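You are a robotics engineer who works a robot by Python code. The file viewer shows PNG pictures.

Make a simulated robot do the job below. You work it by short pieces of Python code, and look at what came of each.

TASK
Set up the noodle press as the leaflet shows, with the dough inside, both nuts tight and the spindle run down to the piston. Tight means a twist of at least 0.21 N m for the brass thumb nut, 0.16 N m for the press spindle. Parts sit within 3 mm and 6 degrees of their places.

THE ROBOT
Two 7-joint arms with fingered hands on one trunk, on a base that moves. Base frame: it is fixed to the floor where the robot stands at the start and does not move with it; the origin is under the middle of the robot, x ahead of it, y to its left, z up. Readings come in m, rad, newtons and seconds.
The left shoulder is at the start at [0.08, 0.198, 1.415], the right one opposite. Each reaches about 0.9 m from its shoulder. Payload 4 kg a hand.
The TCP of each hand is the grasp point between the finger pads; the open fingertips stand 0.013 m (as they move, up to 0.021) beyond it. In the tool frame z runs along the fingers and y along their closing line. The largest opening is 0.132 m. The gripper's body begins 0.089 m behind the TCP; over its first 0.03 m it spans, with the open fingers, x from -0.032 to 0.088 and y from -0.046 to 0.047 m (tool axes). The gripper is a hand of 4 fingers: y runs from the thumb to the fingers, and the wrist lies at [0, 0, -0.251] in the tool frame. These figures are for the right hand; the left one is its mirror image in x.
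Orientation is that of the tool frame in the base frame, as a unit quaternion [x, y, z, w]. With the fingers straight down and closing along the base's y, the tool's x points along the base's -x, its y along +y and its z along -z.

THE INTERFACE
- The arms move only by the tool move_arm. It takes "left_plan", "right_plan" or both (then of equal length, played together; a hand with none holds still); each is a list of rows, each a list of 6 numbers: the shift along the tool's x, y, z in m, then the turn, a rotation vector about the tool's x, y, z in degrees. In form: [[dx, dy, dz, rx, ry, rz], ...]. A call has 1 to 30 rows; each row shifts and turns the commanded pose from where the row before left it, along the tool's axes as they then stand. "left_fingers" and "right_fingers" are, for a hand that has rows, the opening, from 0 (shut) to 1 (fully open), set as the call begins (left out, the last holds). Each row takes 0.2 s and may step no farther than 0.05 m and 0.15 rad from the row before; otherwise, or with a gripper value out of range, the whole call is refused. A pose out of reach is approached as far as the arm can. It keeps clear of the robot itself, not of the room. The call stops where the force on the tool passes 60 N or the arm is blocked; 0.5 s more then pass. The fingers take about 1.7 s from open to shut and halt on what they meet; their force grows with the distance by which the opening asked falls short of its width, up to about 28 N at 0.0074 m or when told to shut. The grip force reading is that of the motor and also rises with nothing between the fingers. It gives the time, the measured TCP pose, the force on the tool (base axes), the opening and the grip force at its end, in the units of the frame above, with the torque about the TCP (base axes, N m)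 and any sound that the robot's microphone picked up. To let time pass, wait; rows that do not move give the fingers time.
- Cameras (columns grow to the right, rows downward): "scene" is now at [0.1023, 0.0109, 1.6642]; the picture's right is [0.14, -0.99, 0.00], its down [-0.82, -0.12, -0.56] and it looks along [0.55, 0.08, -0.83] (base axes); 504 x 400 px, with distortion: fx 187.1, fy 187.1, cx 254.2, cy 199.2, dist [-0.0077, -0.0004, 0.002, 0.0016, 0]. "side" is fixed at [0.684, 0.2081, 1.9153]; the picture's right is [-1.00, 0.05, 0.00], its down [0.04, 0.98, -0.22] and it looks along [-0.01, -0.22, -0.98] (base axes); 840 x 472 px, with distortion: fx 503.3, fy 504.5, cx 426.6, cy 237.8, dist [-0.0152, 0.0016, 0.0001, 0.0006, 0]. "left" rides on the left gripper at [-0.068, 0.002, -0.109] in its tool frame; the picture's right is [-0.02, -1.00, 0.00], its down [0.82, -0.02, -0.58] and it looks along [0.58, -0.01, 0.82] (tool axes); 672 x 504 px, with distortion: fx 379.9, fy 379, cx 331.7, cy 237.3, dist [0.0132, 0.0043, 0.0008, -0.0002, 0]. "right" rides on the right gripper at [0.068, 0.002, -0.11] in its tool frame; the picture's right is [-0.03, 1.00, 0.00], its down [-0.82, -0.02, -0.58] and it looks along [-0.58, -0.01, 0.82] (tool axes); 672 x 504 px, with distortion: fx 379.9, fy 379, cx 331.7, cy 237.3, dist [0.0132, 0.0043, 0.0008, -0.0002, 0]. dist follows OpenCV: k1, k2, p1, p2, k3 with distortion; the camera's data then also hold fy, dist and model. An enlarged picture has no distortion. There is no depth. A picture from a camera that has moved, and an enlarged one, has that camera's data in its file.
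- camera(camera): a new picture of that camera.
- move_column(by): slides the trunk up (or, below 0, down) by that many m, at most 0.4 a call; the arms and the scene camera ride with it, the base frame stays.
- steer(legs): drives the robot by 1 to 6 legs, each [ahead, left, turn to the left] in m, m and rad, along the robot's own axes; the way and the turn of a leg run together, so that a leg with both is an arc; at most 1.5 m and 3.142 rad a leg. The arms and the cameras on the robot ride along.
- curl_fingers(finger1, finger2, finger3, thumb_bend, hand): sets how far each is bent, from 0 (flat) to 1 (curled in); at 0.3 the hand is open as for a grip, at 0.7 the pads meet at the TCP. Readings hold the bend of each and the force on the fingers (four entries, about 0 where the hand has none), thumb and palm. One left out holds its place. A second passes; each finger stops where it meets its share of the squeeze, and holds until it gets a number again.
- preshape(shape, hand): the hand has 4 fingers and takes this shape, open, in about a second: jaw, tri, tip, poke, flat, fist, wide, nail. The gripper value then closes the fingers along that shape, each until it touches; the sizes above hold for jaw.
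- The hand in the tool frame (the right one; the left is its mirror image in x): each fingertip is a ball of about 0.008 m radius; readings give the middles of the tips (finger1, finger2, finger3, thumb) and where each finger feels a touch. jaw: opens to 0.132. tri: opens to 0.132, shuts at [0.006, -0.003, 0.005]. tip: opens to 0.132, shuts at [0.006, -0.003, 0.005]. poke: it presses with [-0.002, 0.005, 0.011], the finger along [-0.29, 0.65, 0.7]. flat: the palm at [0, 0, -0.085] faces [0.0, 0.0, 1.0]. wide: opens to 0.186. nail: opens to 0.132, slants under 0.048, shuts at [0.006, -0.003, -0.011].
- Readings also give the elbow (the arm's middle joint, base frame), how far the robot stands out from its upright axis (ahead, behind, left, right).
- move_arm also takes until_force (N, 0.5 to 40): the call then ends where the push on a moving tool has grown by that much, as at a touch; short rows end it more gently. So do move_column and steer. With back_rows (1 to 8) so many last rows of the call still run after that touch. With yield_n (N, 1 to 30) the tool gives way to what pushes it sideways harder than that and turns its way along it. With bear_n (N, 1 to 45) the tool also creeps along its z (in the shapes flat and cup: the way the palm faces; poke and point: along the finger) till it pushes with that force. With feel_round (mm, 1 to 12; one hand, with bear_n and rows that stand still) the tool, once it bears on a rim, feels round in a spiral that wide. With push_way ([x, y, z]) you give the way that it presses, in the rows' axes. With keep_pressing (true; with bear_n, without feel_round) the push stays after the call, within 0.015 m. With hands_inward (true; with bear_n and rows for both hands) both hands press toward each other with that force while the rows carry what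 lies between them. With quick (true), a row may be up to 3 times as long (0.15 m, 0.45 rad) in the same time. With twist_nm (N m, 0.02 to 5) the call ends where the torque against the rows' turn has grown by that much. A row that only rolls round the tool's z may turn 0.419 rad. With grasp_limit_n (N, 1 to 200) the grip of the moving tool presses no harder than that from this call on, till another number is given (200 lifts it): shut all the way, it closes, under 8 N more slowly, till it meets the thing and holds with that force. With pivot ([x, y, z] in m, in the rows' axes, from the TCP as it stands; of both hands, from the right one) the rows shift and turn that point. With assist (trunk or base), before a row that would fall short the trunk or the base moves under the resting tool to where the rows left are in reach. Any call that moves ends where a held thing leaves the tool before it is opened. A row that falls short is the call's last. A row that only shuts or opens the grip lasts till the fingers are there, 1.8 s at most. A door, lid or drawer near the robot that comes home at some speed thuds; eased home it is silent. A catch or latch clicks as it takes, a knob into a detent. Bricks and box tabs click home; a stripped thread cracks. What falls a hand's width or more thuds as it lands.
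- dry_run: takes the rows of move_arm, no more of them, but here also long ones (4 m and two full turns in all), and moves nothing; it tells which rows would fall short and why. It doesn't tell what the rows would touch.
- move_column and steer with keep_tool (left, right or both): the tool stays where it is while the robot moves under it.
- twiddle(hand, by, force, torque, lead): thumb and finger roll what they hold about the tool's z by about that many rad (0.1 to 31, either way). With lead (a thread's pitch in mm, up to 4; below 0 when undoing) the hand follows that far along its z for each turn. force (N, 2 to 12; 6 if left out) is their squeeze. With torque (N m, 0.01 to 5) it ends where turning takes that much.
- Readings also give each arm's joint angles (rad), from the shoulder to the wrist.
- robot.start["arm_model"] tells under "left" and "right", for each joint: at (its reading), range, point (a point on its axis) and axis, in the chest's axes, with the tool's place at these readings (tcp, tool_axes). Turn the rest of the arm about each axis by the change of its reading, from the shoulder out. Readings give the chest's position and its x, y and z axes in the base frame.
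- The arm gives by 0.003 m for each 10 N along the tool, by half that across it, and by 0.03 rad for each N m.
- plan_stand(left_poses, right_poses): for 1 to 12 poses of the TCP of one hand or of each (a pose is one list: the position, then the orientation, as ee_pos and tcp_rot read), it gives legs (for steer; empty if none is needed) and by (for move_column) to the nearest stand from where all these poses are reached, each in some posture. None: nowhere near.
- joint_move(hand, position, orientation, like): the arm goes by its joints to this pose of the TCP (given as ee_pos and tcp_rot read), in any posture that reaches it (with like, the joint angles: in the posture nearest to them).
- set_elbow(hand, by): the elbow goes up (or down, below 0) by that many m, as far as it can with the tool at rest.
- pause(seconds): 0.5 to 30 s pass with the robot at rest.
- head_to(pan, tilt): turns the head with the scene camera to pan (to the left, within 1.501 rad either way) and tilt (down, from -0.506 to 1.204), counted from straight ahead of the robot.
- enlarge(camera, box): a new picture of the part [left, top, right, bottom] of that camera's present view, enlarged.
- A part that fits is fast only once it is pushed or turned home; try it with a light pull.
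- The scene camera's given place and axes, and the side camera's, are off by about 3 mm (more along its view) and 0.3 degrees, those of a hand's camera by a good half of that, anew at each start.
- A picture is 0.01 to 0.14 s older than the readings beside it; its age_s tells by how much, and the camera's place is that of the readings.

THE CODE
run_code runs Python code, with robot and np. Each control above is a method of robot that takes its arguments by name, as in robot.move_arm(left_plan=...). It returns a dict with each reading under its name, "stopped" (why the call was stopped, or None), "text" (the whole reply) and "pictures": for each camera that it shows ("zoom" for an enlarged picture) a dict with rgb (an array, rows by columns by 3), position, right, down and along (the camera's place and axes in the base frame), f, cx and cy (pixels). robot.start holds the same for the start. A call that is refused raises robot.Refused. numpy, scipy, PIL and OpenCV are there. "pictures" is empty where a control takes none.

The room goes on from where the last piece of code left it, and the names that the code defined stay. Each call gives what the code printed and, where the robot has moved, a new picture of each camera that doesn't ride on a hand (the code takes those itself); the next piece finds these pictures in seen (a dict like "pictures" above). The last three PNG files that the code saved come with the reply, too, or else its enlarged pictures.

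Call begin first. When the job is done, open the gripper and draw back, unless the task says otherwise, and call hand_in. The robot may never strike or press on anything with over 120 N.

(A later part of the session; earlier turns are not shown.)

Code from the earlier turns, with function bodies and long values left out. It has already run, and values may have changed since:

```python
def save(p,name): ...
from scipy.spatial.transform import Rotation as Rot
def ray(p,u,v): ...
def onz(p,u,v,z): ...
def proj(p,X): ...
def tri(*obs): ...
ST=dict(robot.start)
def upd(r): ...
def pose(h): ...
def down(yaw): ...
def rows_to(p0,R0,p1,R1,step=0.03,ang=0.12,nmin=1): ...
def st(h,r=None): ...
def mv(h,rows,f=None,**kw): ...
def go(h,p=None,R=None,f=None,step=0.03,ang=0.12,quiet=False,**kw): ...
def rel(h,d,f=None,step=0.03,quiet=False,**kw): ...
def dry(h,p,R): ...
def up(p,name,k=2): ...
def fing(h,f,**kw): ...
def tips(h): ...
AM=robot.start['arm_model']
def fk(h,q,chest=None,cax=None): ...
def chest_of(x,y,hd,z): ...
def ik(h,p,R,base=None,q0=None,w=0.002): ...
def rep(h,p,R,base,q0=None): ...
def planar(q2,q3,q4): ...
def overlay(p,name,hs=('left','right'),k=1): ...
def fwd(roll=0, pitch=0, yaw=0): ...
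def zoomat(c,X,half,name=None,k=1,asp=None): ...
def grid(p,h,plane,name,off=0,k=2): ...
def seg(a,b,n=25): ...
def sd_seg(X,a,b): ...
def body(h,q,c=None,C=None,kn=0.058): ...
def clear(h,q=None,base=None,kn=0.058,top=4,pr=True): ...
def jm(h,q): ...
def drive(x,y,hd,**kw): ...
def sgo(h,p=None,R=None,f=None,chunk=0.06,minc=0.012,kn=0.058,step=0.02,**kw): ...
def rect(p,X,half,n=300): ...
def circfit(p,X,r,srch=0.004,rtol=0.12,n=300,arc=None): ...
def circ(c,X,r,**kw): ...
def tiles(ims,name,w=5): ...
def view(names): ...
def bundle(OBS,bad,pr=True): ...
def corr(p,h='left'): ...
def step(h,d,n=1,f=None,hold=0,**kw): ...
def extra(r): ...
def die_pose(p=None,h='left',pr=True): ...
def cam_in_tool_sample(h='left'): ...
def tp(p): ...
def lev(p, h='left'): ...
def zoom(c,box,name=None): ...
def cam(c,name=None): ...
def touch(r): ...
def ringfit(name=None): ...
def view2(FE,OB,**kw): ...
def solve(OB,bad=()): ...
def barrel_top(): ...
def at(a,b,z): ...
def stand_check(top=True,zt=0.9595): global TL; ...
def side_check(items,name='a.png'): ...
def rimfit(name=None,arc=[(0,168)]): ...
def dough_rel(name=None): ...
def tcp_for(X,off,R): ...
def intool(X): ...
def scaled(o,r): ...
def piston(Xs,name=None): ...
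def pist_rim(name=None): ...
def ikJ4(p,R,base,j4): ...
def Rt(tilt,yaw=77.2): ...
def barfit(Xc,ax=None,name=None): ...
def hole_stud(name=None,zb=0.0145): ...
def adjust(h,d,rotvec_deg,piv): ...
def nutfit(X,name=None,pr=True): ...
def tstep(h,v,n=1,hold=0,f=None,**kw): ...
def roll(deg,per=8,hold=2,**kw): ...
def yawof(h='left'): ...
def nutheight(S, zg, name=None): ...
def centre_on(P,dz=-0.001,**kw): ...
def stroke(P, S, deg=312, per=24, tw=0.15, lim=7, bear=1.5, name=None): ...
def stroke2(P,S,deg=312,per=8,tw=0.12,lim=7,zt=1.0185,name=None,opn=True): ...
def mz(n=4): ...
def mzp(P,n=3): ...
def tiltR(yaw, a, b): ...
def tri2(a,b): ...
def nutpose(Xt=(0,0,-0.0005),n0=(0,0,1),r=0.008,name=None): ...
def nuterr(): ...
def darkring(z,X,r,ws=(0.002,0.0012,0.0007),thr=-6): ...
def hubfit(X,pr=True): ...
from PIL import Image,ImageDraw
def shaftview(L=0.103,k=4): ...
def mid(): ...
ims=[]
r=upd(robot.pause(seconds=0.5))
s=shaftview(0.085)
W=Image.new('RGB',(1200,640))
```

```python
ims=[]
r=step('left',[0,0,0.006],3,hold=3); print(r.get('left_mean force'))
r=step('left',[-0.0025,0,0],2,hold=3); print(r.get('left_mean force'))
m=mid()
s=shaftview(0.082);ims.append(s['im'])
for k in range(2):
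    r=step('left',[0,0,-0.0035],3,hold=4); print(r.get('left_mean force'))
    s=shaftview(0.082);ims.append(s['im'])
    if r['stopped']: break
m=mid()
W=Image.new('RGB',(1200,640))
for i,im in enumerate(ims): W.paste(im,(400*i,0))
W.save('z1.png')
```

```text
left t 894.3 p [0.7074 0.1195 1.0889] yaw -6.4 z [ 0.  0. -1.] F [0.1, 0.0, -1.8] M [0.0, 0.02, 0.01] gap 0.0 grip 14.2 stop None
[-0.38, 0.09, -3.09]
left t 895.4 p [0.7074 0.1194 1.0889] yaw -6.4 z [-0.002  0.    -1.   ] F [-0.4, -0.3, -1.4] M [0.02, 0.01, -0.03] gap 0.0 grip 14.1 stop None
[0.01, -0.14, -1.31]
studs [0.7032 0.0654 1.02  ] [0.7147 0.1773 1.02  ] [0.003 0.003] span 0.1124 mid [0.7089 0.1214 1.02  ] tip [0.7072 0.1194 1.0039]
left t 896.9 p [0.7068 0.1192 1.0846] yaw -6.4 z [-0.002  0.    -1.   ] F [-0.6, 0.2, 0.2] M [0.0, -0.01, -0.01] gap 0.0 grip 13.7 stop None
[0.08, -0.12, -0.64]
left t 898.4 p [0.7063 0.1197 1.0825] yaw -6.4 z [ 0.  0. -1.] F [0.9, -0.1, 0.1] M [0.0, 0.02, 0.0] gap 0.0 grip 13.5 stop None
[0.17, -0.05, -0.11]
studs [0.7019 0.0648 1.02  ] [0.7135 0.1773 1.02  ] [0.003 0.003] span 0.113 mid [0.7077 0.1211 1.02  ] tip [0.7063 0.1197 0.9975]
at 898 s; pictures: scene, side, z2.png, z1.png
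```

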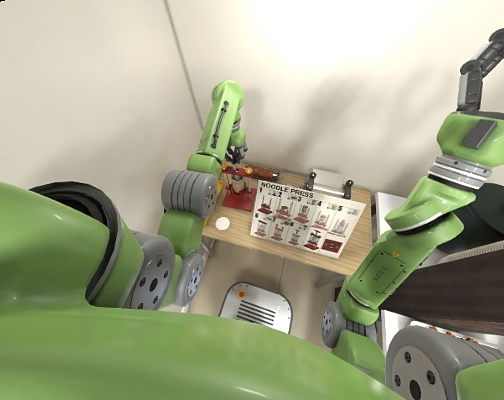

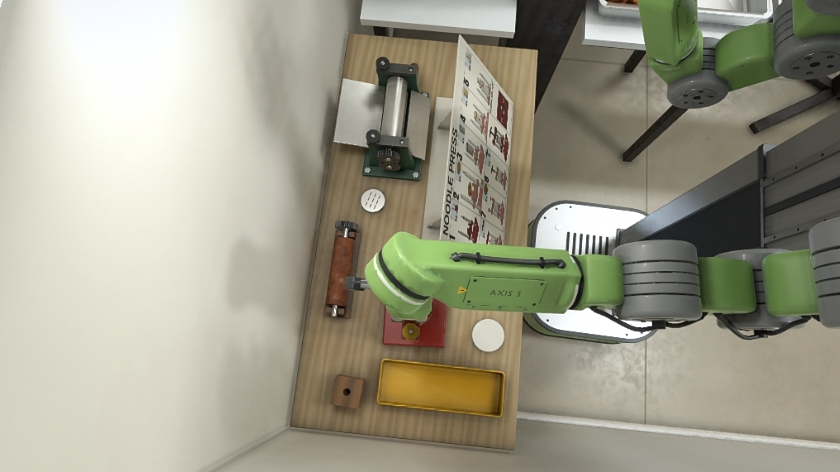

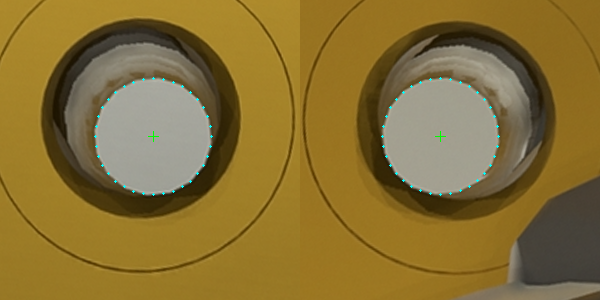

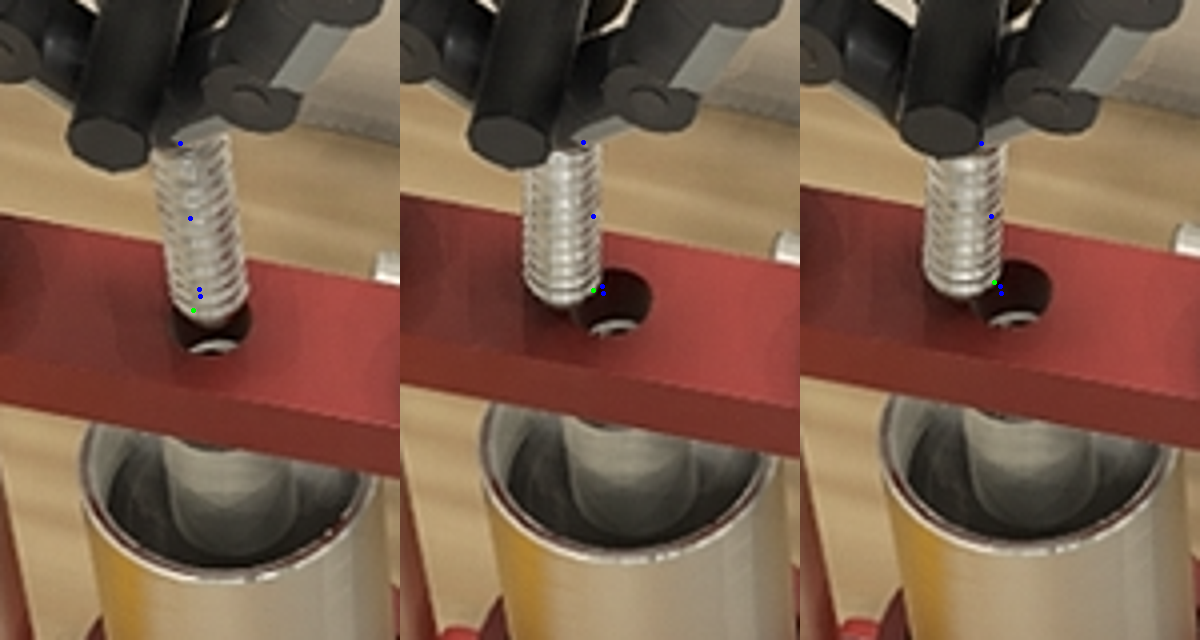

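```python
r=step('left',[0,0,0.012],6,hold=3); print(r.get('left_mean force'))
ims=[]
for k in range(3):
    upd(robot.pause(seconds=0.6));ims.append(shaftview(0.082)['im'])
t,R=pose('left')
mv('left',[[0,0,0,0,0,3]]*30);st('left')
upd(robot.pause(seconds=3))
for k in range(3):
    upd(robot.pause(seconds=0.6));ims.append(shaftview(0.082)['im'])
W=Image.new('RGB',(1500,400))
for i,im in enumerate(ims): W.paste(im.resize((250,400),Image.LANCZOS),(250*i,0))
W.save('z1.png'); ims[-1].save('z2.png')
cam('left','l.png'); tips('left')
```

```text
left t 900.3 p [0.7076 0.1191 1.0945] yaw -6.4 z [-0.002  0.    -1.   ] F [0.3, -0.1, -2.3] M [-0.01, -0.02, 0.01] gap 0.0 grip 13.5 stop None
[0.18, 0.17, -1.22]
left t 908.4 p [0.7077 0.1196 1.0947] yaw -96.2 z [ 0.003  0.003 -1.   ] F [-0.4, -0.7, -1.9] M [0.0, 0.0, 0.0] gap 0.0 grip 14.0 stop None
jaw gap 0.0 bend [0.72, 0.72, 0.72, 0.71] tips [[-0.0184, 0.005, 0.0023], [0.0186, 0.004, 0.0036], [0.0177, -0.004, 0.0039], [-0.0181, -0.0028, 0.0038]] ff [0.0, 0.1, 0.1, 0.0, 0.0, 0.0]
at 913 s; pictures: scene, side, z1.png, z2.png, l.png
```

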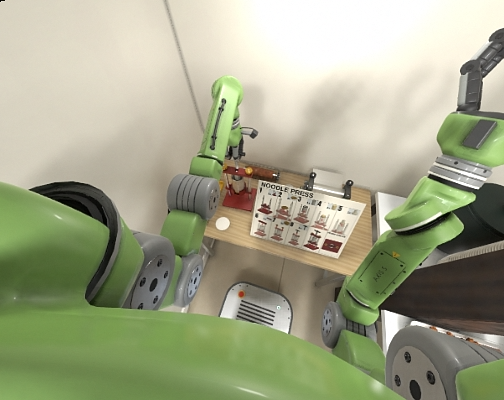

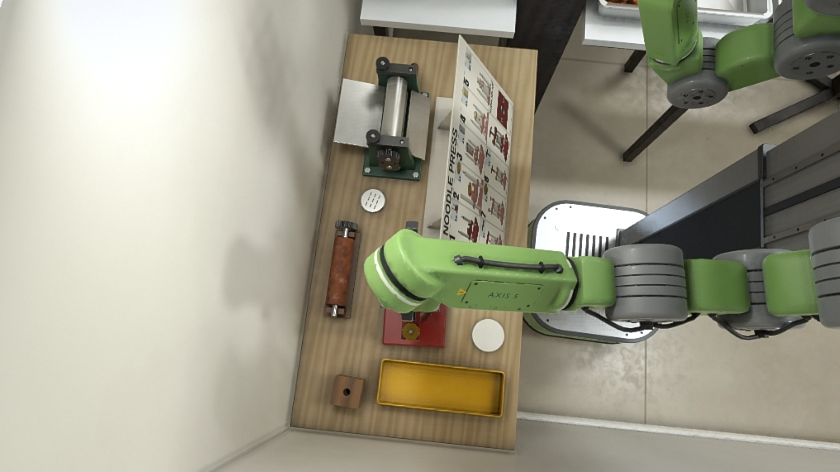

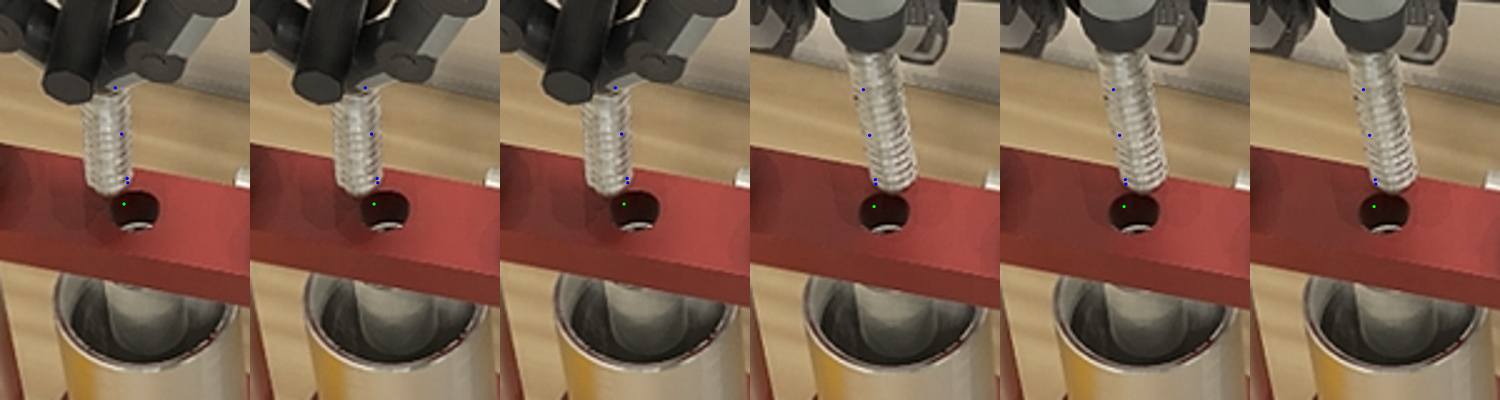

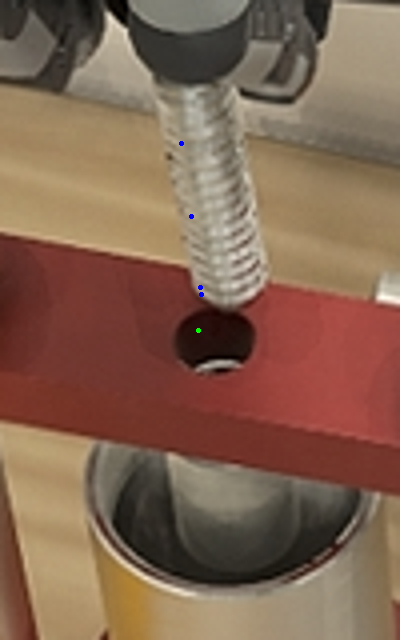

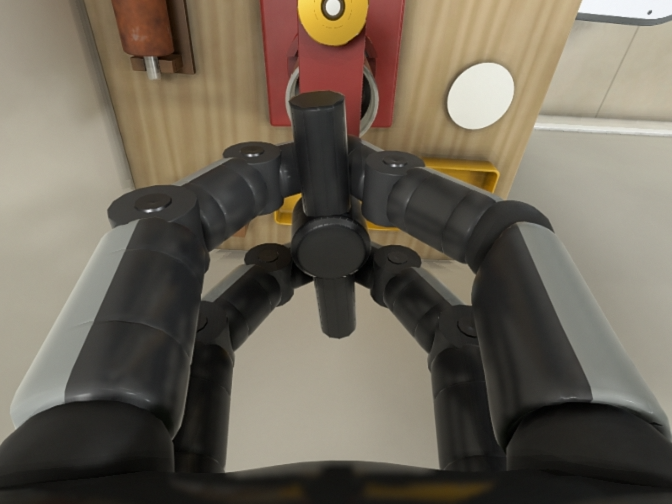

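```python
HOLE=np.array([0.7075,0.121,1.003])
print(pose('right')[0],pose('right')[1].as_matrix().round(2),ST['right_joint angles'],AM['right']['range'])
def obs_pose(C,roll,off=14):
    d=HOLE+[0,0,0.0]-np.array(C);d/=np.linalg.norm(d)
    u=np.array([0,0,1.0])-d*d[2];u/=np.linalg.norm(u);u=Rot.from_rotvec(d*np.radians(roll)).apply(u)   # camera side
    a=np.radians(off);zt=d*np.cos(a)+u*np.sin(a);xt=u*np.cos(a)-d*np.sin(a)
    R=Rot.from_matrix(np.c_[xt,np.cross(zt,xt),zt]);return np.array(C)-R.apply([0.068,0.002,-0.11]),R
for C in [(0.70,-0.22,1.21)]:
  for rl in range(0,360,45):
    p,R=obs_pose(C,rl);q,e,Pj,_=ik('right',p,R)
    print(rl,p.round(3),'rot',np.degrees((pose('right')[1].inv()*R).magnitude()).round(),'err',round(e,4),q.round(2),'elbow',Pj[3].round(2),'wrist',Pj[5].round(2),clear('right',q,pr=False))
```

```text
[ 0.5058 -0.322   1.5665] [[ 0.44  0.69  0.58]
 [-0.75  0.64 -0.19]
 [-0.5  -0.35  0.79]] [0.005, -0.374, 0.803, 2.227, 2.62, 0.208, 1.264] [[-1.8675, 1.8675], [-1.15192, 2.16421], [-0.45379, 1.65806], [0.03491, 2.56563], [-2.86234, 2.86234], [-2.86234, 2.86234], [-3.00197, 3.00197]]
0 [ 0.7   -0.135  1.112] rot 135.0 err 0.0001 [ 0.08  0.7   0.16  0.8   2.11 -2.28  0.84] elbow [ 0.4 -0.3  1.2] wrist [ 0.69 -0.37  1.19] 0.072
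45 [ 0.673 -0.128  1.124] rot 122.0 err 0.0001 [ 0.08  0.29  0.5   1.1   1.97 -2.13  1.72] elbow [ 0.33 -0.28  1.15] wrist [ 0.62 -0.36  1.21] 0.082
90 [ 0.663 -0.113  1.148] rot 117.0 err 0.0001 [ 0.01  0.06  0.88  1.07  1.76 -2.1   2.59] elbow [ 0.31 -0.27  1.17] wrist [ 0.6  -0.32  1.27] 0.081
135 [ 0.676 -0.099  1.171] rot 123.0 err 0.0201 [-0.06  0.06  1.65  0.03  1.48 -1.88  3.  ] elbow [ 0.32 -0.25  1.3 ] wrist [ 0.62 -0.29  1.32] 0.102
180 [ 0.705 -0.094  1.18 ] rot 138.0 err 0.004 [-0.11  0.96 -0.18  1.39  2.86  2.71 -0.74] elbow [ 0.43 -0.25  1.22] wrist [ 0.7  -0.27  1.36] 0.15
225 [ 0.732 -0.102  1.169] rot 159.0 err 0.0204 [-0.09  1.18 -0.21  0.94  2.86  2.72 -0.19] elbow [ 0.46 -0.26  1.28] wrist [ 0.76 -0.29  1.34] 0.096
270 [ 0.742 -0.117  1.144] rot 178.0 err 0.0189 [-0.03  1.36 -0.21  0.33  1.83 -2.32 -0.86] elbow [ 0.48 -0.28  1.34] wrist [ 0.77 -0.32  1.28] 0.076
315 [ 0.728 -0.13   1.121] rot 155.0 err 0.012 [ 0.03  1.26 -0.21  0.34  1.96 -2.28 -0.18] elbow [ 0.46 -0.3   1.31] wrist [ 0.75 -0.36  1.22] 0.087
at 913 s; pictures: none, as the robot has not moved
```

```python
pR,RR=obs_pose((0.70,-0.23,1.22),45);q1,e,_,_=ik('right',pR,RR);q0=np.array(ST['right_joint angles']);RQ0=q0.copy();RP0=pose('right')
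way=[]
for s in np.linspace(0,1,9)[1:]:
    q=q0+(q1-q0)*s;t,T,Pj,_=fk('right',q);way.append((t,Rot.from_matrix(T),q));print(round(s,2),t.round(3),'wrist',Pj[5].round(2),'elbow',Pj[3].round(2),clear('right',q,pr=False))
```

```text
0.12 [ 0.525 -0.296  1.569] wrist [ 0.4  -0.28  1.35] elbow [ 0.21 -0.25  1.12] 0.296
0.25 [ 0.552 -0.259  1.556] wrist [ 0.44 -0.29  1.33] elbow [ 0.23 -0.25  1.12] 0.271
0.38 [ 0.585 -0.215  1.523] wrist [ 0.48 -0.31  1.32] elbow [ 0.25 -0.26  1.12] 0.244
0.5 [ 0.62  -0.172  1.471] wrist [ 0.51 -0.32  1.3 ] elbow [ 0.26 -0.26  1.13] 0.217
0.62 [ 0.651 -0.138  1.4  ] wrist [ 0.55 -0.33  1.28] elbow [ 0.28 -0.27  1.13] 0.191
0.75 [ 0.673 -0.118  1.314] wrist [ 0.58 -0.34  1.26] elbow [ 0.3  -0.27  1.14] 0.169
0.88 [ 0.681 -0.118  1.222] wrist [ 0.6  -0.36  1.24] elbow [ 0.32 -0.28  1.15] 0.149
1.0 [ 0.673 -0.138  1.133] wrist [ 0.62 -0.37  1.22] elbow [ 0.34 -0.29  1.16] 0.09
at 913 s; pictures: none, as the robot has not moved
```

```python
for i in (1,3,5,7):
    t,R,q=way[i]
    r=upd(robot.joint_move(hand='right',position=[float(x) for x in t],orientation=[float(x) for x in R.as_quat()],like=[float(x) for x in q]))
    print(ST['right_ee_pos'],ST['right_joint angles'],r['stopped'],'left',ST['left_ee_pos'],ST['left_wrist_force']); extra(r)
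    if r['stopped']: break
cam('right','r.png')
zr=zoomat('right',HOLE+[0,0,0.025],0.06,'z1.png')
```

```text
[0.5528, -0.2597, 1.556] [0.028, -0.284, 0.85, 1.874, 2.519, -0.414, 1.344] None left [0.7076, 0.1195, 1.0945] [0.6, -0.1, -1.7]
[0.6188, -0.1723, 1.4697] [0.045, -0.098, 0.754, 1.602, 2.33, -0.988, 1.477] None left [0.7075, 0.1195, 1.0948] [0.6, -0.1, -1.9]
[0.672, -0.1184, 1.3144] [0.073, 0.091, 0.654, 1.339, 2.154, -1.58, 1.62] None left [0.7073, 0.1195, 1.0949] [1.0, -0.9, -1.9]
[0.6719, -0.1378, 1.133] [0.096, 0.265, 0.578, 1.052, 1.998, -2.173, 1.744] None left [0.7074, 0.1194, 1.0947] [-0.1, 0.6, -1.8]
at 919 s; pictures: scene, side, r.png, z1.png
```

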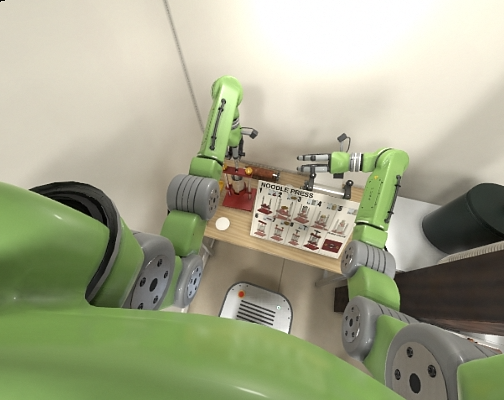

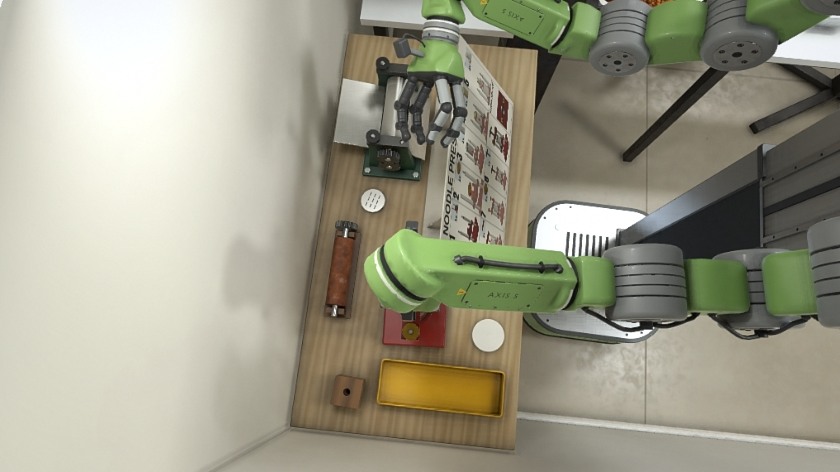

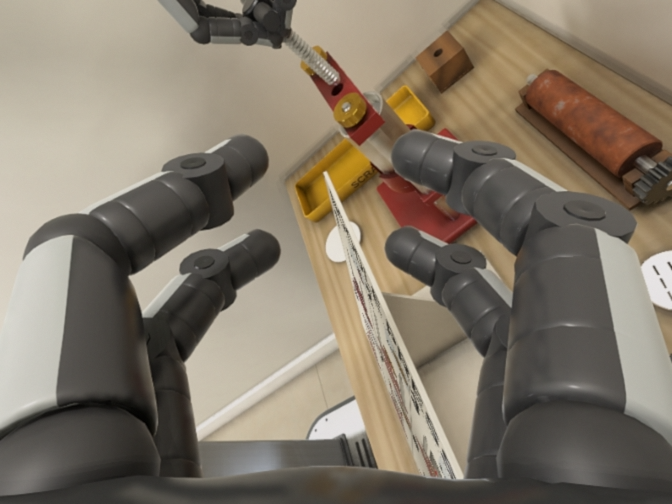

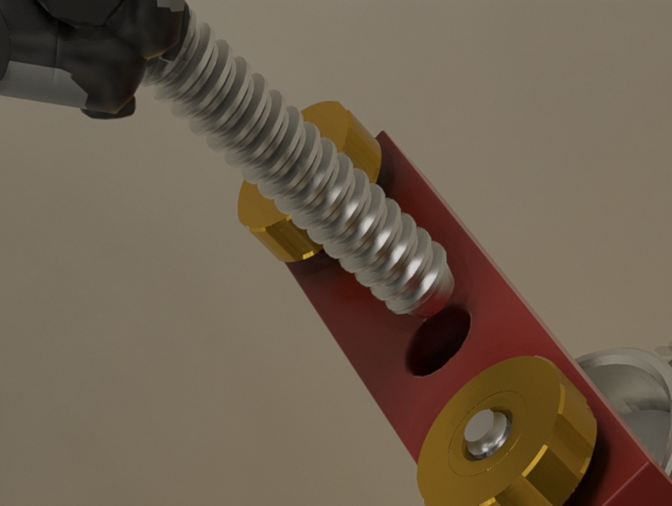

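```python
def upright(c,H0=None,top=0.075,bot=-0.02,hw=0.03,s=0.00015,fit=True):
    H0=HOLE if H0 is None else H0
    z=zoomat(c,H0+[0,0,(top+bot)/2],0.07 if c=='right' else 0.12)
    H=H0.copy()
    if fit:
        Y,rr,_=circfit(z,H0,0.0076,rtol=0.05,srch=0.005);H=Y
    d=H-z['position'];d[2]=0;d/=np.linalg.norm(d);e=np.array([d[1],-d[0],0])
    a=np.arange(-hw,hw,s);h=np.arange(top,bot,-s);X=H+a[None,:,None]*e+h[:,None,None]*np.array([0,0,1.0])
    D=X-z['position'];w=D@z['along'];u=z['cx']+z['f']*(D@z['right'])/w;v=z['cy']+z.get('fy',z['f'])*(D@z['down'])/w
    import cv2
    im=Image.fromarray(cv2.remap(z['rgb'],u.astype('float32'),v.astype('float32'),cv2.INTER_CUBIC));dr=ImageDraw.Draw(im)
    cx=hw/s
    for hh in np.arange(bot,top,0.005):
        y=(top-hh)/s
        for aa in (-0.0072,0,0.0072): dr.ellipse([cx+aa/s-1,y-1,cx+aa/s+1,y+1],fill=(0,255,0) if abs(hh)<1e-6 else (0,90,255))
    return im,e,H
def both(name='z1.png',fit=True,**kw):
    A=upright('right',fit=fit,**kw);B=upright('scene',fit=fit,**kw)
    W=Image.new('RGB',(A[0].width*2,A[0].height));W.paste(A[0],(0,0));W.paste(B[0],(A[0].width,0));W.save(name)
    print('right e',A[1].round(3),'H',A[2].round(4),'scene e',B[1].round(3),'H',B[2].round(4));return A,B
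A,B=both()
```

```text
right e [ 1.    -0.024  0.   ] H [0.7094 0.1188 1.003 ] scene e [ 0.271 -0.963  0.   ] H [0.7047 0.1174 1.003 ]
at 919 s; pictures: z1.png
```

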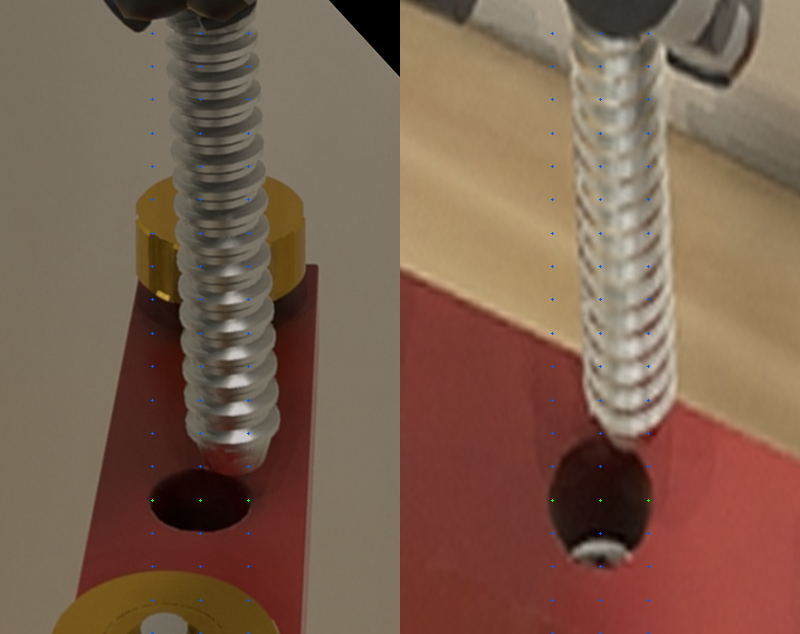

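```python
t,R=pose('left');TIP=R.inv().apply(np.array([0.7126,0.1174,1.009])-t);print(TIP)
adjust('left',[-0.0051,0.0036,0.001],[1.3,3.3,0],TIP)
A,B=both()
```

```text
[-0.0017  0.0052  0.0857]
left t 920.3 p [0.7062 0.1216 1.0961] yaw -96.4 z [-0.06   0.025 -0.998] F [0.7, -0.3, -1.4] M [0.01, 0.02, 0.01] gap 0.0 grip 13.8 stop None
right e [ 1.    -0.022  0.   ] H [0.7092 0.1179 1.003 ] scene e [ 0.271 -0.962  0.   ] H [0.7045 0.1173 1.003 ]
at 920 s; pictures: scene, side, z1.png
```

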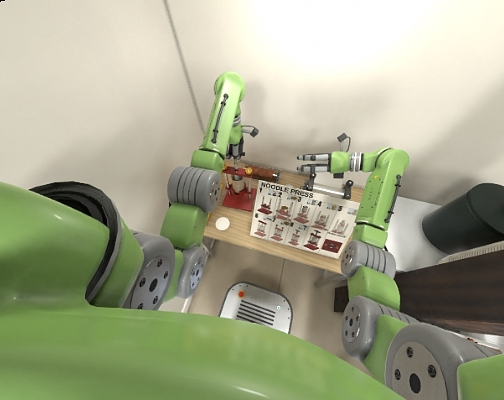

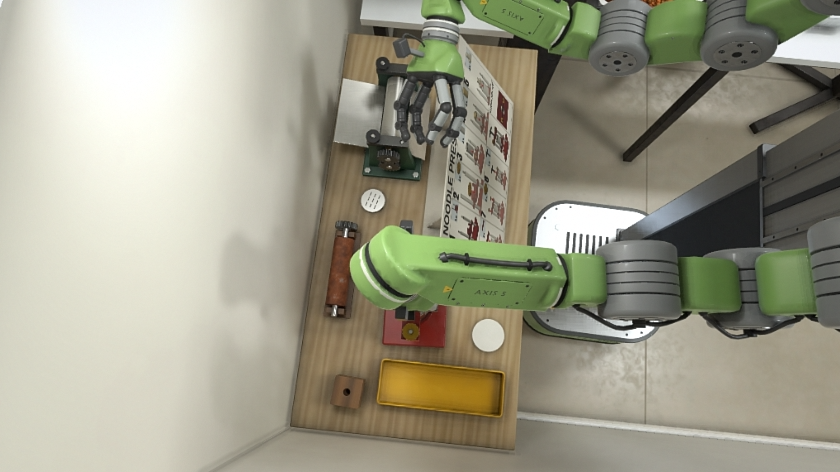

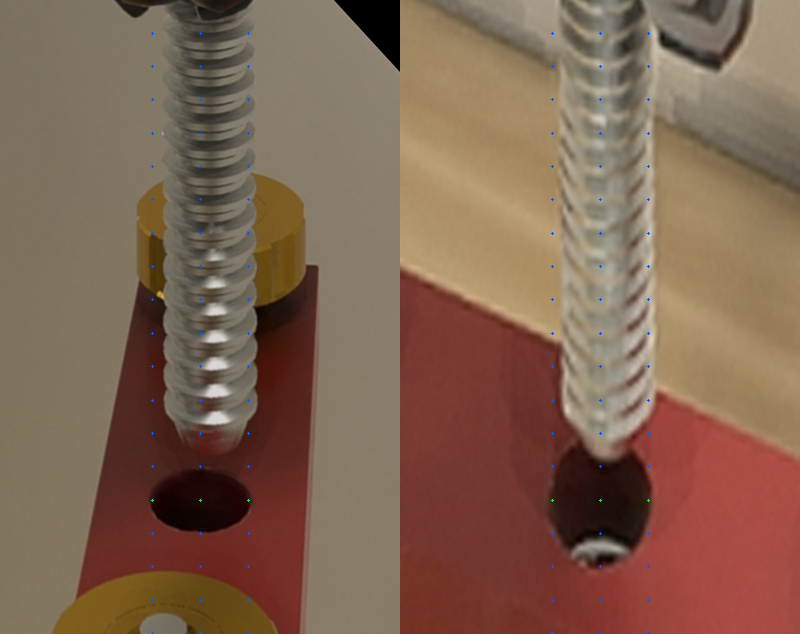

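```python
HR,HSC=A[2].copy(),B[2].copy()
step('left',[-0.0016,0.0009,-0.005],3,hold=2)
A,B=both('z1.png')
```

```text
left t 921.5 p [0.7044 0.1223 1.0907] yaw -96.4 z [-0.06   0.025 -0.998] F [0.1, 0.0, -1.6] M [-0.01, 0.0, 0.0] gap 0.0 grip 13.5 stop None
right e [ 1.    -0.022  0.   ] H [0.7092 0.1177 1.003 ] scene e [ 0.273 -0.962  0.   ] H [0.7123 0.1206 1.003 ]
at 922 s; pictures: scene, side, z1.png
```

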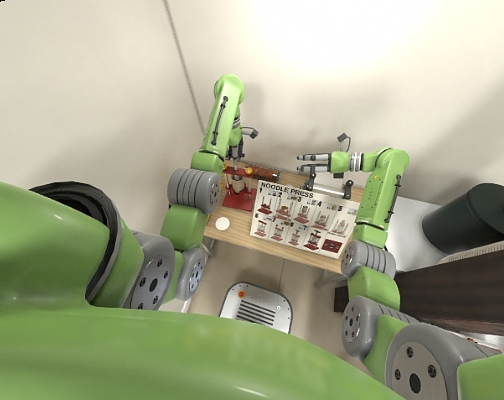

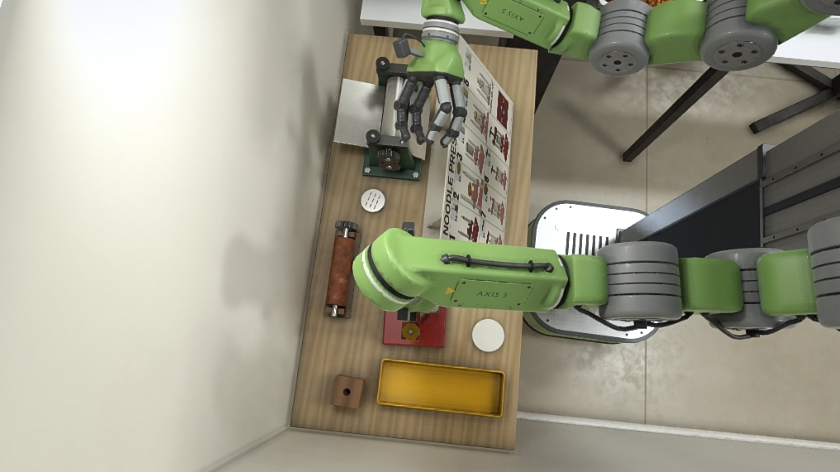

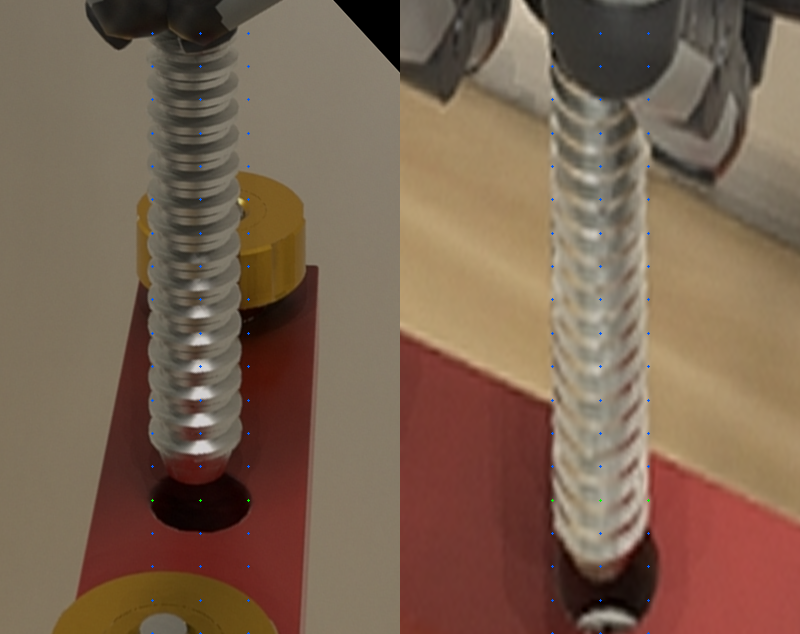

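```python
def both(name='z1.png',**kw):
    A=upright('right',H0=HR,fit=False,**kw);B=upright('scene',H0=HSC,fit=False,**kw)
    W=Image.new('RGB',(A[0].width*2,A[0].height));W.paste(A[0],(0,0));W.paste(B[0],(A[0].width,0));W.save(name);return A,B
r=step('left',[0.0004,-0.0005,-0.004],3,hold=4); print(r.get('left_mean force'))
both('z1.png')
if not r['stopped']:
    r=step('left',[0,0,-0.004],3,hold=4); print(r.get('left_mean force'))
    both('z2.png')
if not r['stopped'] and r['left_mean force'][2]<-0.8:
    r=step('left',[0,0,-0.004],3,hold=4); print(r.get('left_mean force'))
    both('z3.png')
```

```text
left t 923.0 p [0.704  0.1224 1.0851] yaw -96.4 z [-0.06   0.025 -0.998] F [1.6, 0.0, -3.0] M [0.0, 0.02, 0.01] gap 0.0 grip 13.6 stop None
[1.82, -0.26, -1.74]
left t 924.5 p [0.7035 0.1222 1.0823] yaw -96.4 z [-0.06   0.025 -0.998] F [-0.2, 0.3, 0.1] M [0.0, -0.02, -0.03] gap 0.0 grip 13.9 stop None
[0.19, 0.19, -0.35]
at 925 s; pictures: scene, side, z1.png, z2.png
```

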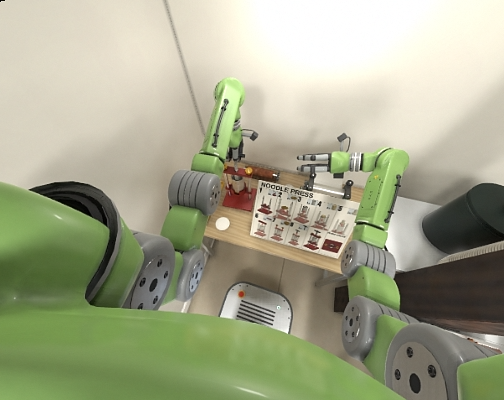

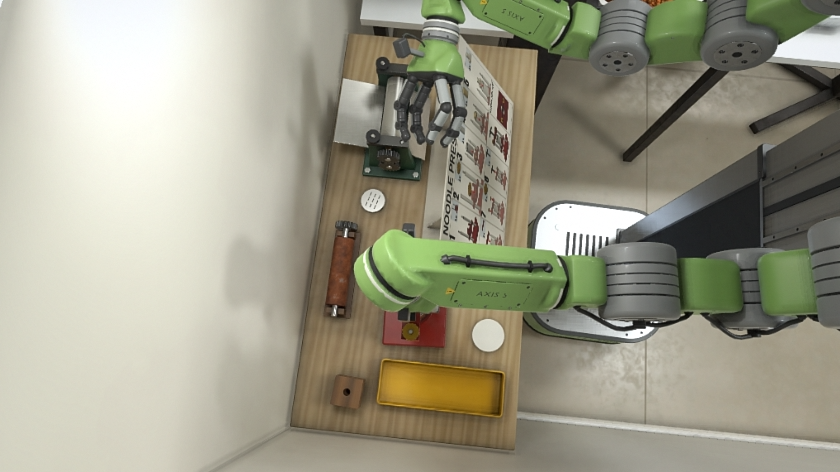

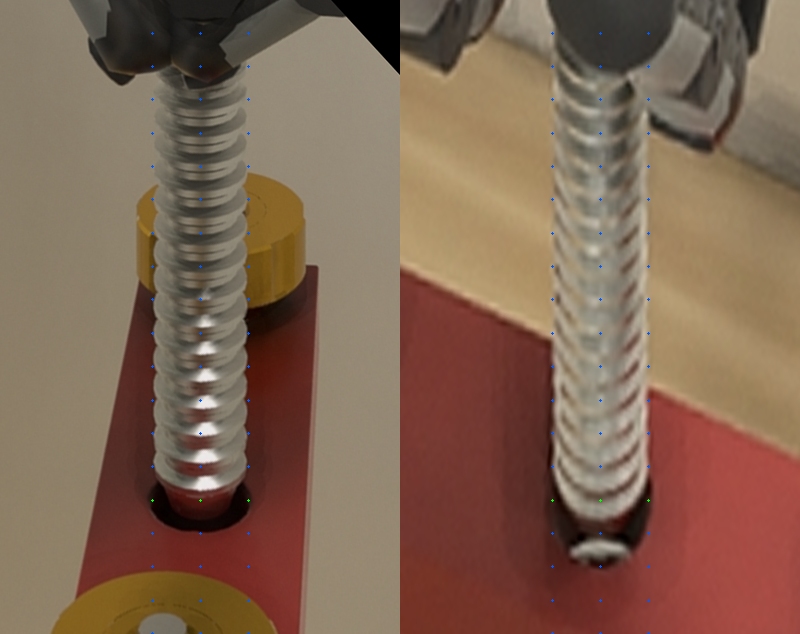

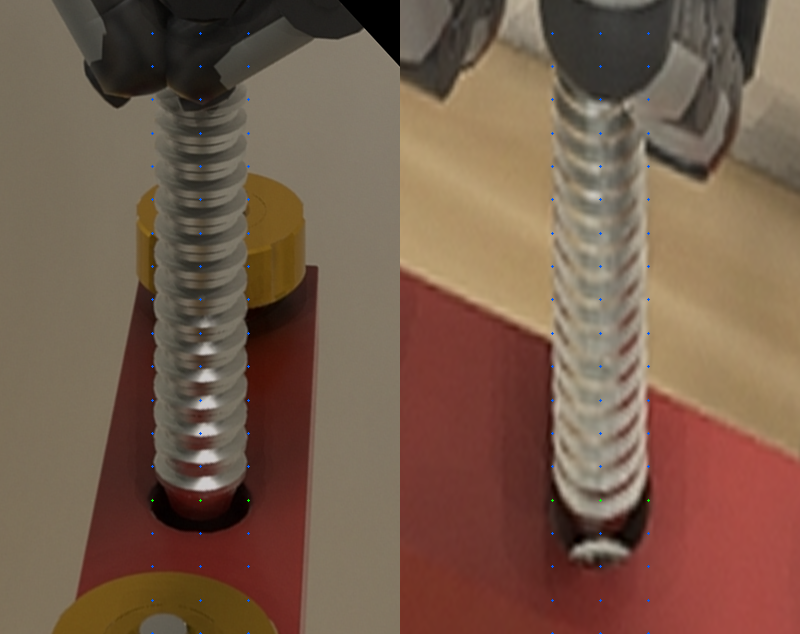

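```python
r=tstep('left',[0,0,0],1,hold=3,f=0.12); tips('left'); extra(r)
both('z1.png',top=0.12,s=0.0002)
t,R=pose('left');Y,Ys,z=hubfit(np.array([0.7075,0.121,1.105])); up(z,'z2.png',1)
cam('left','l.png')
```

```text
left t 926.1 p [0.7035 0.1222 1.0823] yaw -96.4 z [-0.06   0.025 -0.998] F [-0.7, 0.0, -0.8] M [0.05, 0.01, 0.01] gap 0.0156 grip 0.1 stop None
jaw gap 0.0156 bend [0.66, 0.66, 0.65, 0.65] tips [[-0.018, 0.015, 0.0053], [0.0186, 0.0152, 0.0057], [0.0178, -0.0157, 0.0039], [-0.0188, -0.0155, 0.0053]] ff [0.0, 0.1, 0.0, 0.0, 0.0, 0.0]
   > left joints allow a turn about the tool's z of: [4.189, -2.094]
hub [0.7077 0.1213 1.105 ] r 0.01022 68 0.123 in tool [-0.      0.0028 -0.0229] scaled [0.7076 0.1199 1.1067] [-0.0014  0.0028 -0.0247]
at 926 s; pictures: scene, side, z1.png, z2.png, l.png
```

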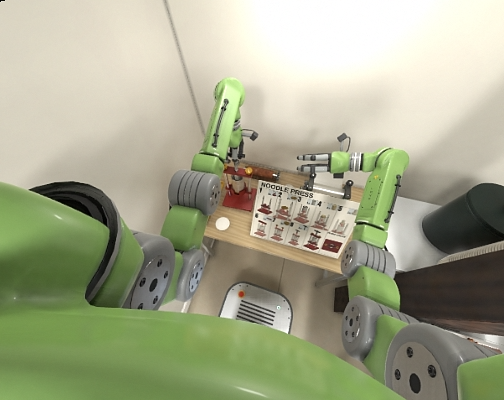

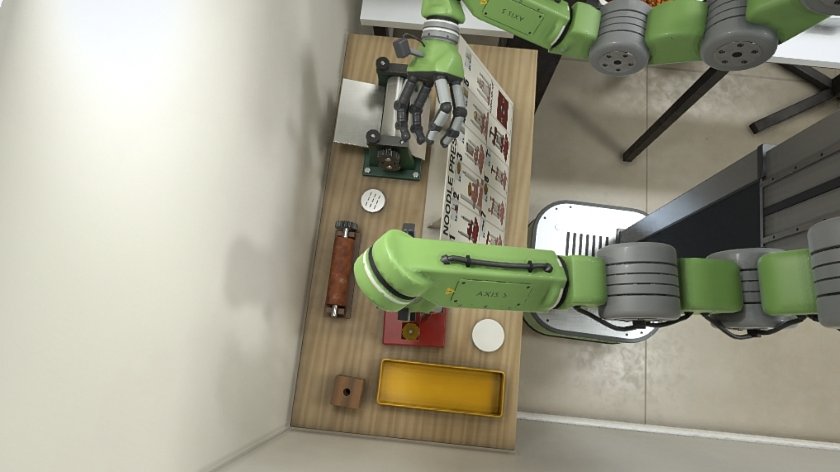

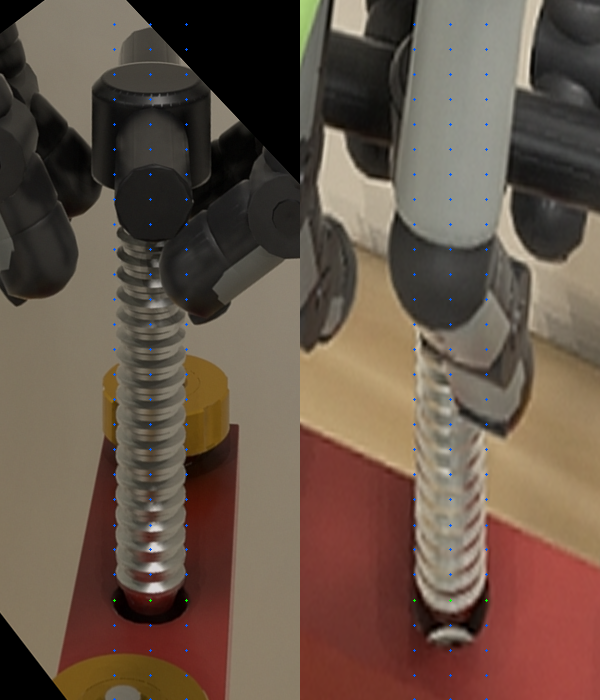

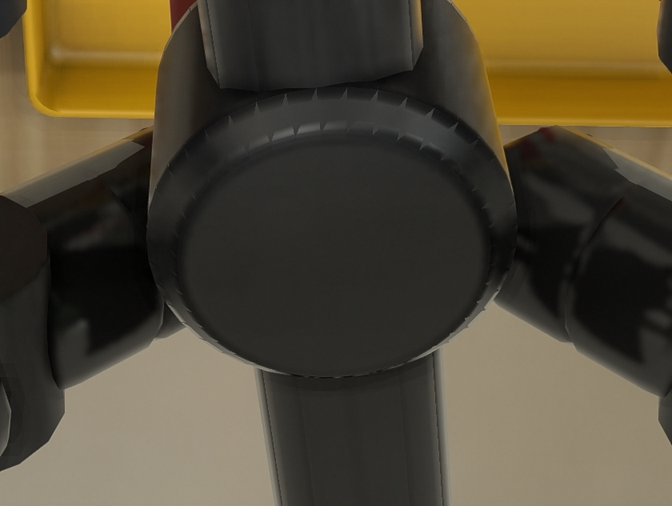

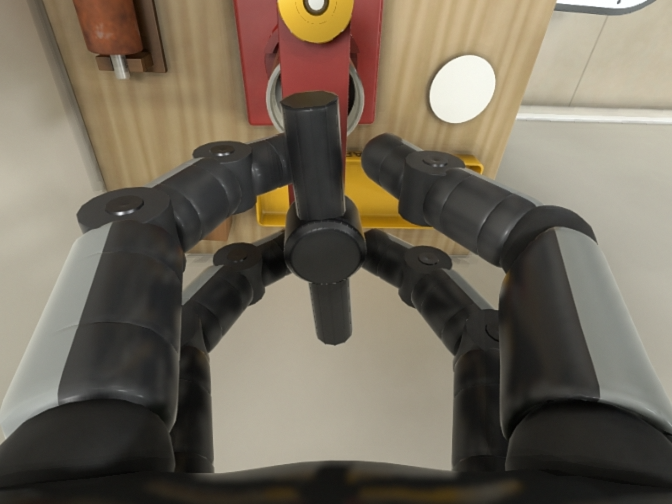

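```python
p=cam('left');a=onz(p,311,108,1.097);b=onz(p,333,330,1.097);d=a-b;HY=np.degrees(np.arctan2(d[1],d[0]));print(a,b,HY)
tstep('left',[0,0,0],1,hold=2,f=0.26)
go('left',np.array([0.7075,0.1205,1.0825]),down(HY),step=0.004,ang=0.03)
Y,Ys,z=hubfit(np.array([0.7076,0.1205,1.1067]))
t,R=pose('left');step('left',np.array([Y[0],Y[1],1.1022])-t,5,hold=1)
Y,Ys,z=hubfit(Y)
cam('left','l.png');both('z1.png',top=0.12,s=0.0002)
```

```text
[0.7066 0.0799 1.097 ] [0.7088 0.1629 1.097 ] -91.52190146286888
left t 927.3 p [0.7035 0.1222 1.0824] yaw -96.4 z [-0.06   0.025 -0.998] F [0.6, 1.0, -0.4] M [-0.02, -0.01, 0.01] gap 0.0341 grip 0.0 stop None
left t 928.4 p [0.7086 0.1189 1.0833] yaw -91.6 z [ 0.001  0.001 -1.   ] F [0.0, 0.5, 0.4] M [0.0, 0.03, 0.0] gap 0.034 grip 0.1 stop None
hub [0.7085 0.1193 1.1067] r 0.01011 61 0.057 in tool [ 0.0005 -0.0001 -0.0234] scaled [0.7085 0.1187 1.1075] [-0.0001 -0.     -0.0242]
left t 929.8 p [0.7088 0.1217 1.1025] yaw -91.6 z [ 0.003  0.003 -1.   ] F [-0.2, 1.1, -0.1] M [-0.01, 0.01, -0.02] gap 0.034 grip 0.1 stop None
hub [0.7084 0.1195 1.1067] r 0.01173 59 0.095 in tool [-0.0022 -0.0003 -0.0042] scaled [0.7085 0.1097 1.1222] [-0.012   0.0001 -0.0197]
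at 930 s; pictures: scene, side, l.png, z1.png
```

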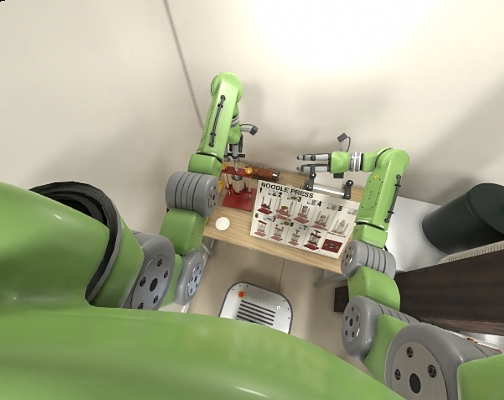

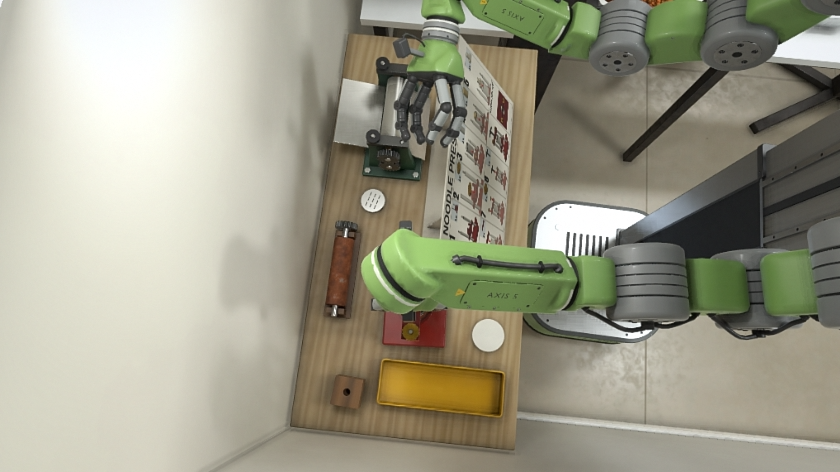

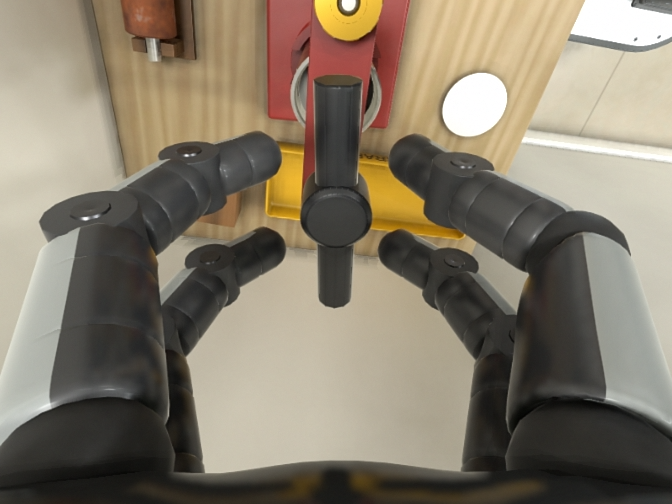

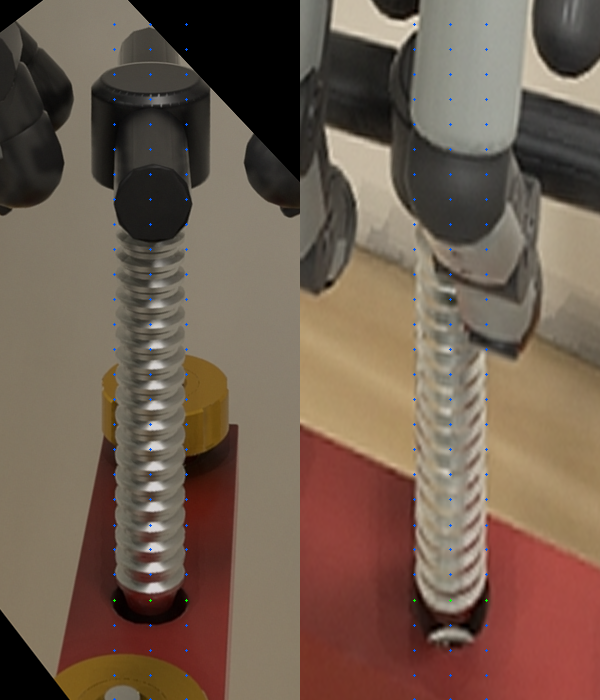

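```python
r=tstep('left',[-0.0003,0,0],1,hold=3,f=0.0,grasp_limit_n=7); tips('left'); touch(r)
for k in range(2):
    r=roll(90,per=8,bear_n=2,twist_nm=0.15); 
    if r['stopped']: break
tips('left'); touch(r); extra(r)
both('z1.png',top=0.12,s=0.0002); cam('left','l.png')
```

```text
left t 931.5 p [0.7084 0.1206 1.1014] yaw -91.6 z [ 0.001  0.001 -1.   ] F [-1.7, -0.3, 0.3] M [-0.01, 0.03, 0.04] gap 0.0101 grip 7.2 stop None
jaw gap 0.0101 bend [0.67, 0.68, 0.67, 0.67] tips [[-0.018, 0.0132, 0.0052], [0.0178, 0.0134, 0.005], [0.0184, -0.0124, 0.0048], [-0.0195, -0.0111, 0.0049]] ff [6.4, 4.5, 6.2, 0.0, 6.4, 0.1]
['left_touch: [[-0.0184, 0.0065, 0.004], [0.0178, 0.0066, 0.0043], [0.0185, -0.0074, 0.0038], [-0.0179, -0.0075, 0.004]]']
left t 934.5 p [0.7081 0.1206 1.0998] yaw 178.2 z [ 0.002 -0.    -1.   ] F [-0.7, 0.3, 1.1] M [0.0, -0.01, -0.01] gap 0.01 grip 6.6 stop None
   J7 -0.414 meanF [-0.94, 0.43, 2.13] []
left t 937.5 p [0.7076 0.1199 1.0974] yaw 88.2 z [ 0.006 -0.    -1.   ] F [-1.6, -1.2, 1.3] M [0.03, -0.02, 0.0] gap 0.0097 grip 7.0 stop None
   J7 -1.787 meanF [-1.47, -0.59, 1.67] []
jaw gap 0.0097 bend [0.68, 0.68, 0.68, 0.67] tips [[-0.0178, 0.012, 0.0051], [0.0191, 0.0125, 0.0048], [0.0175, -0.012, 0.0053], [-0.0195, -0.0111, 0.0049]] ff [7.7, 5.3, 5.6, 0.0, 6.2, 0.0]
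['left_touch: [[-0.0185, 0.0077, 0.0035], [0.0176, 0.0072, 0.0029], [0.0177, -0.0063, 0.0027], [-0.0189, -0.0055, 0.0038]]']
   > left joints allow a turn about the tool's z of: [1.047, -5.236]
at 938 s; pictures: scene, side, z1.png, l.png
```

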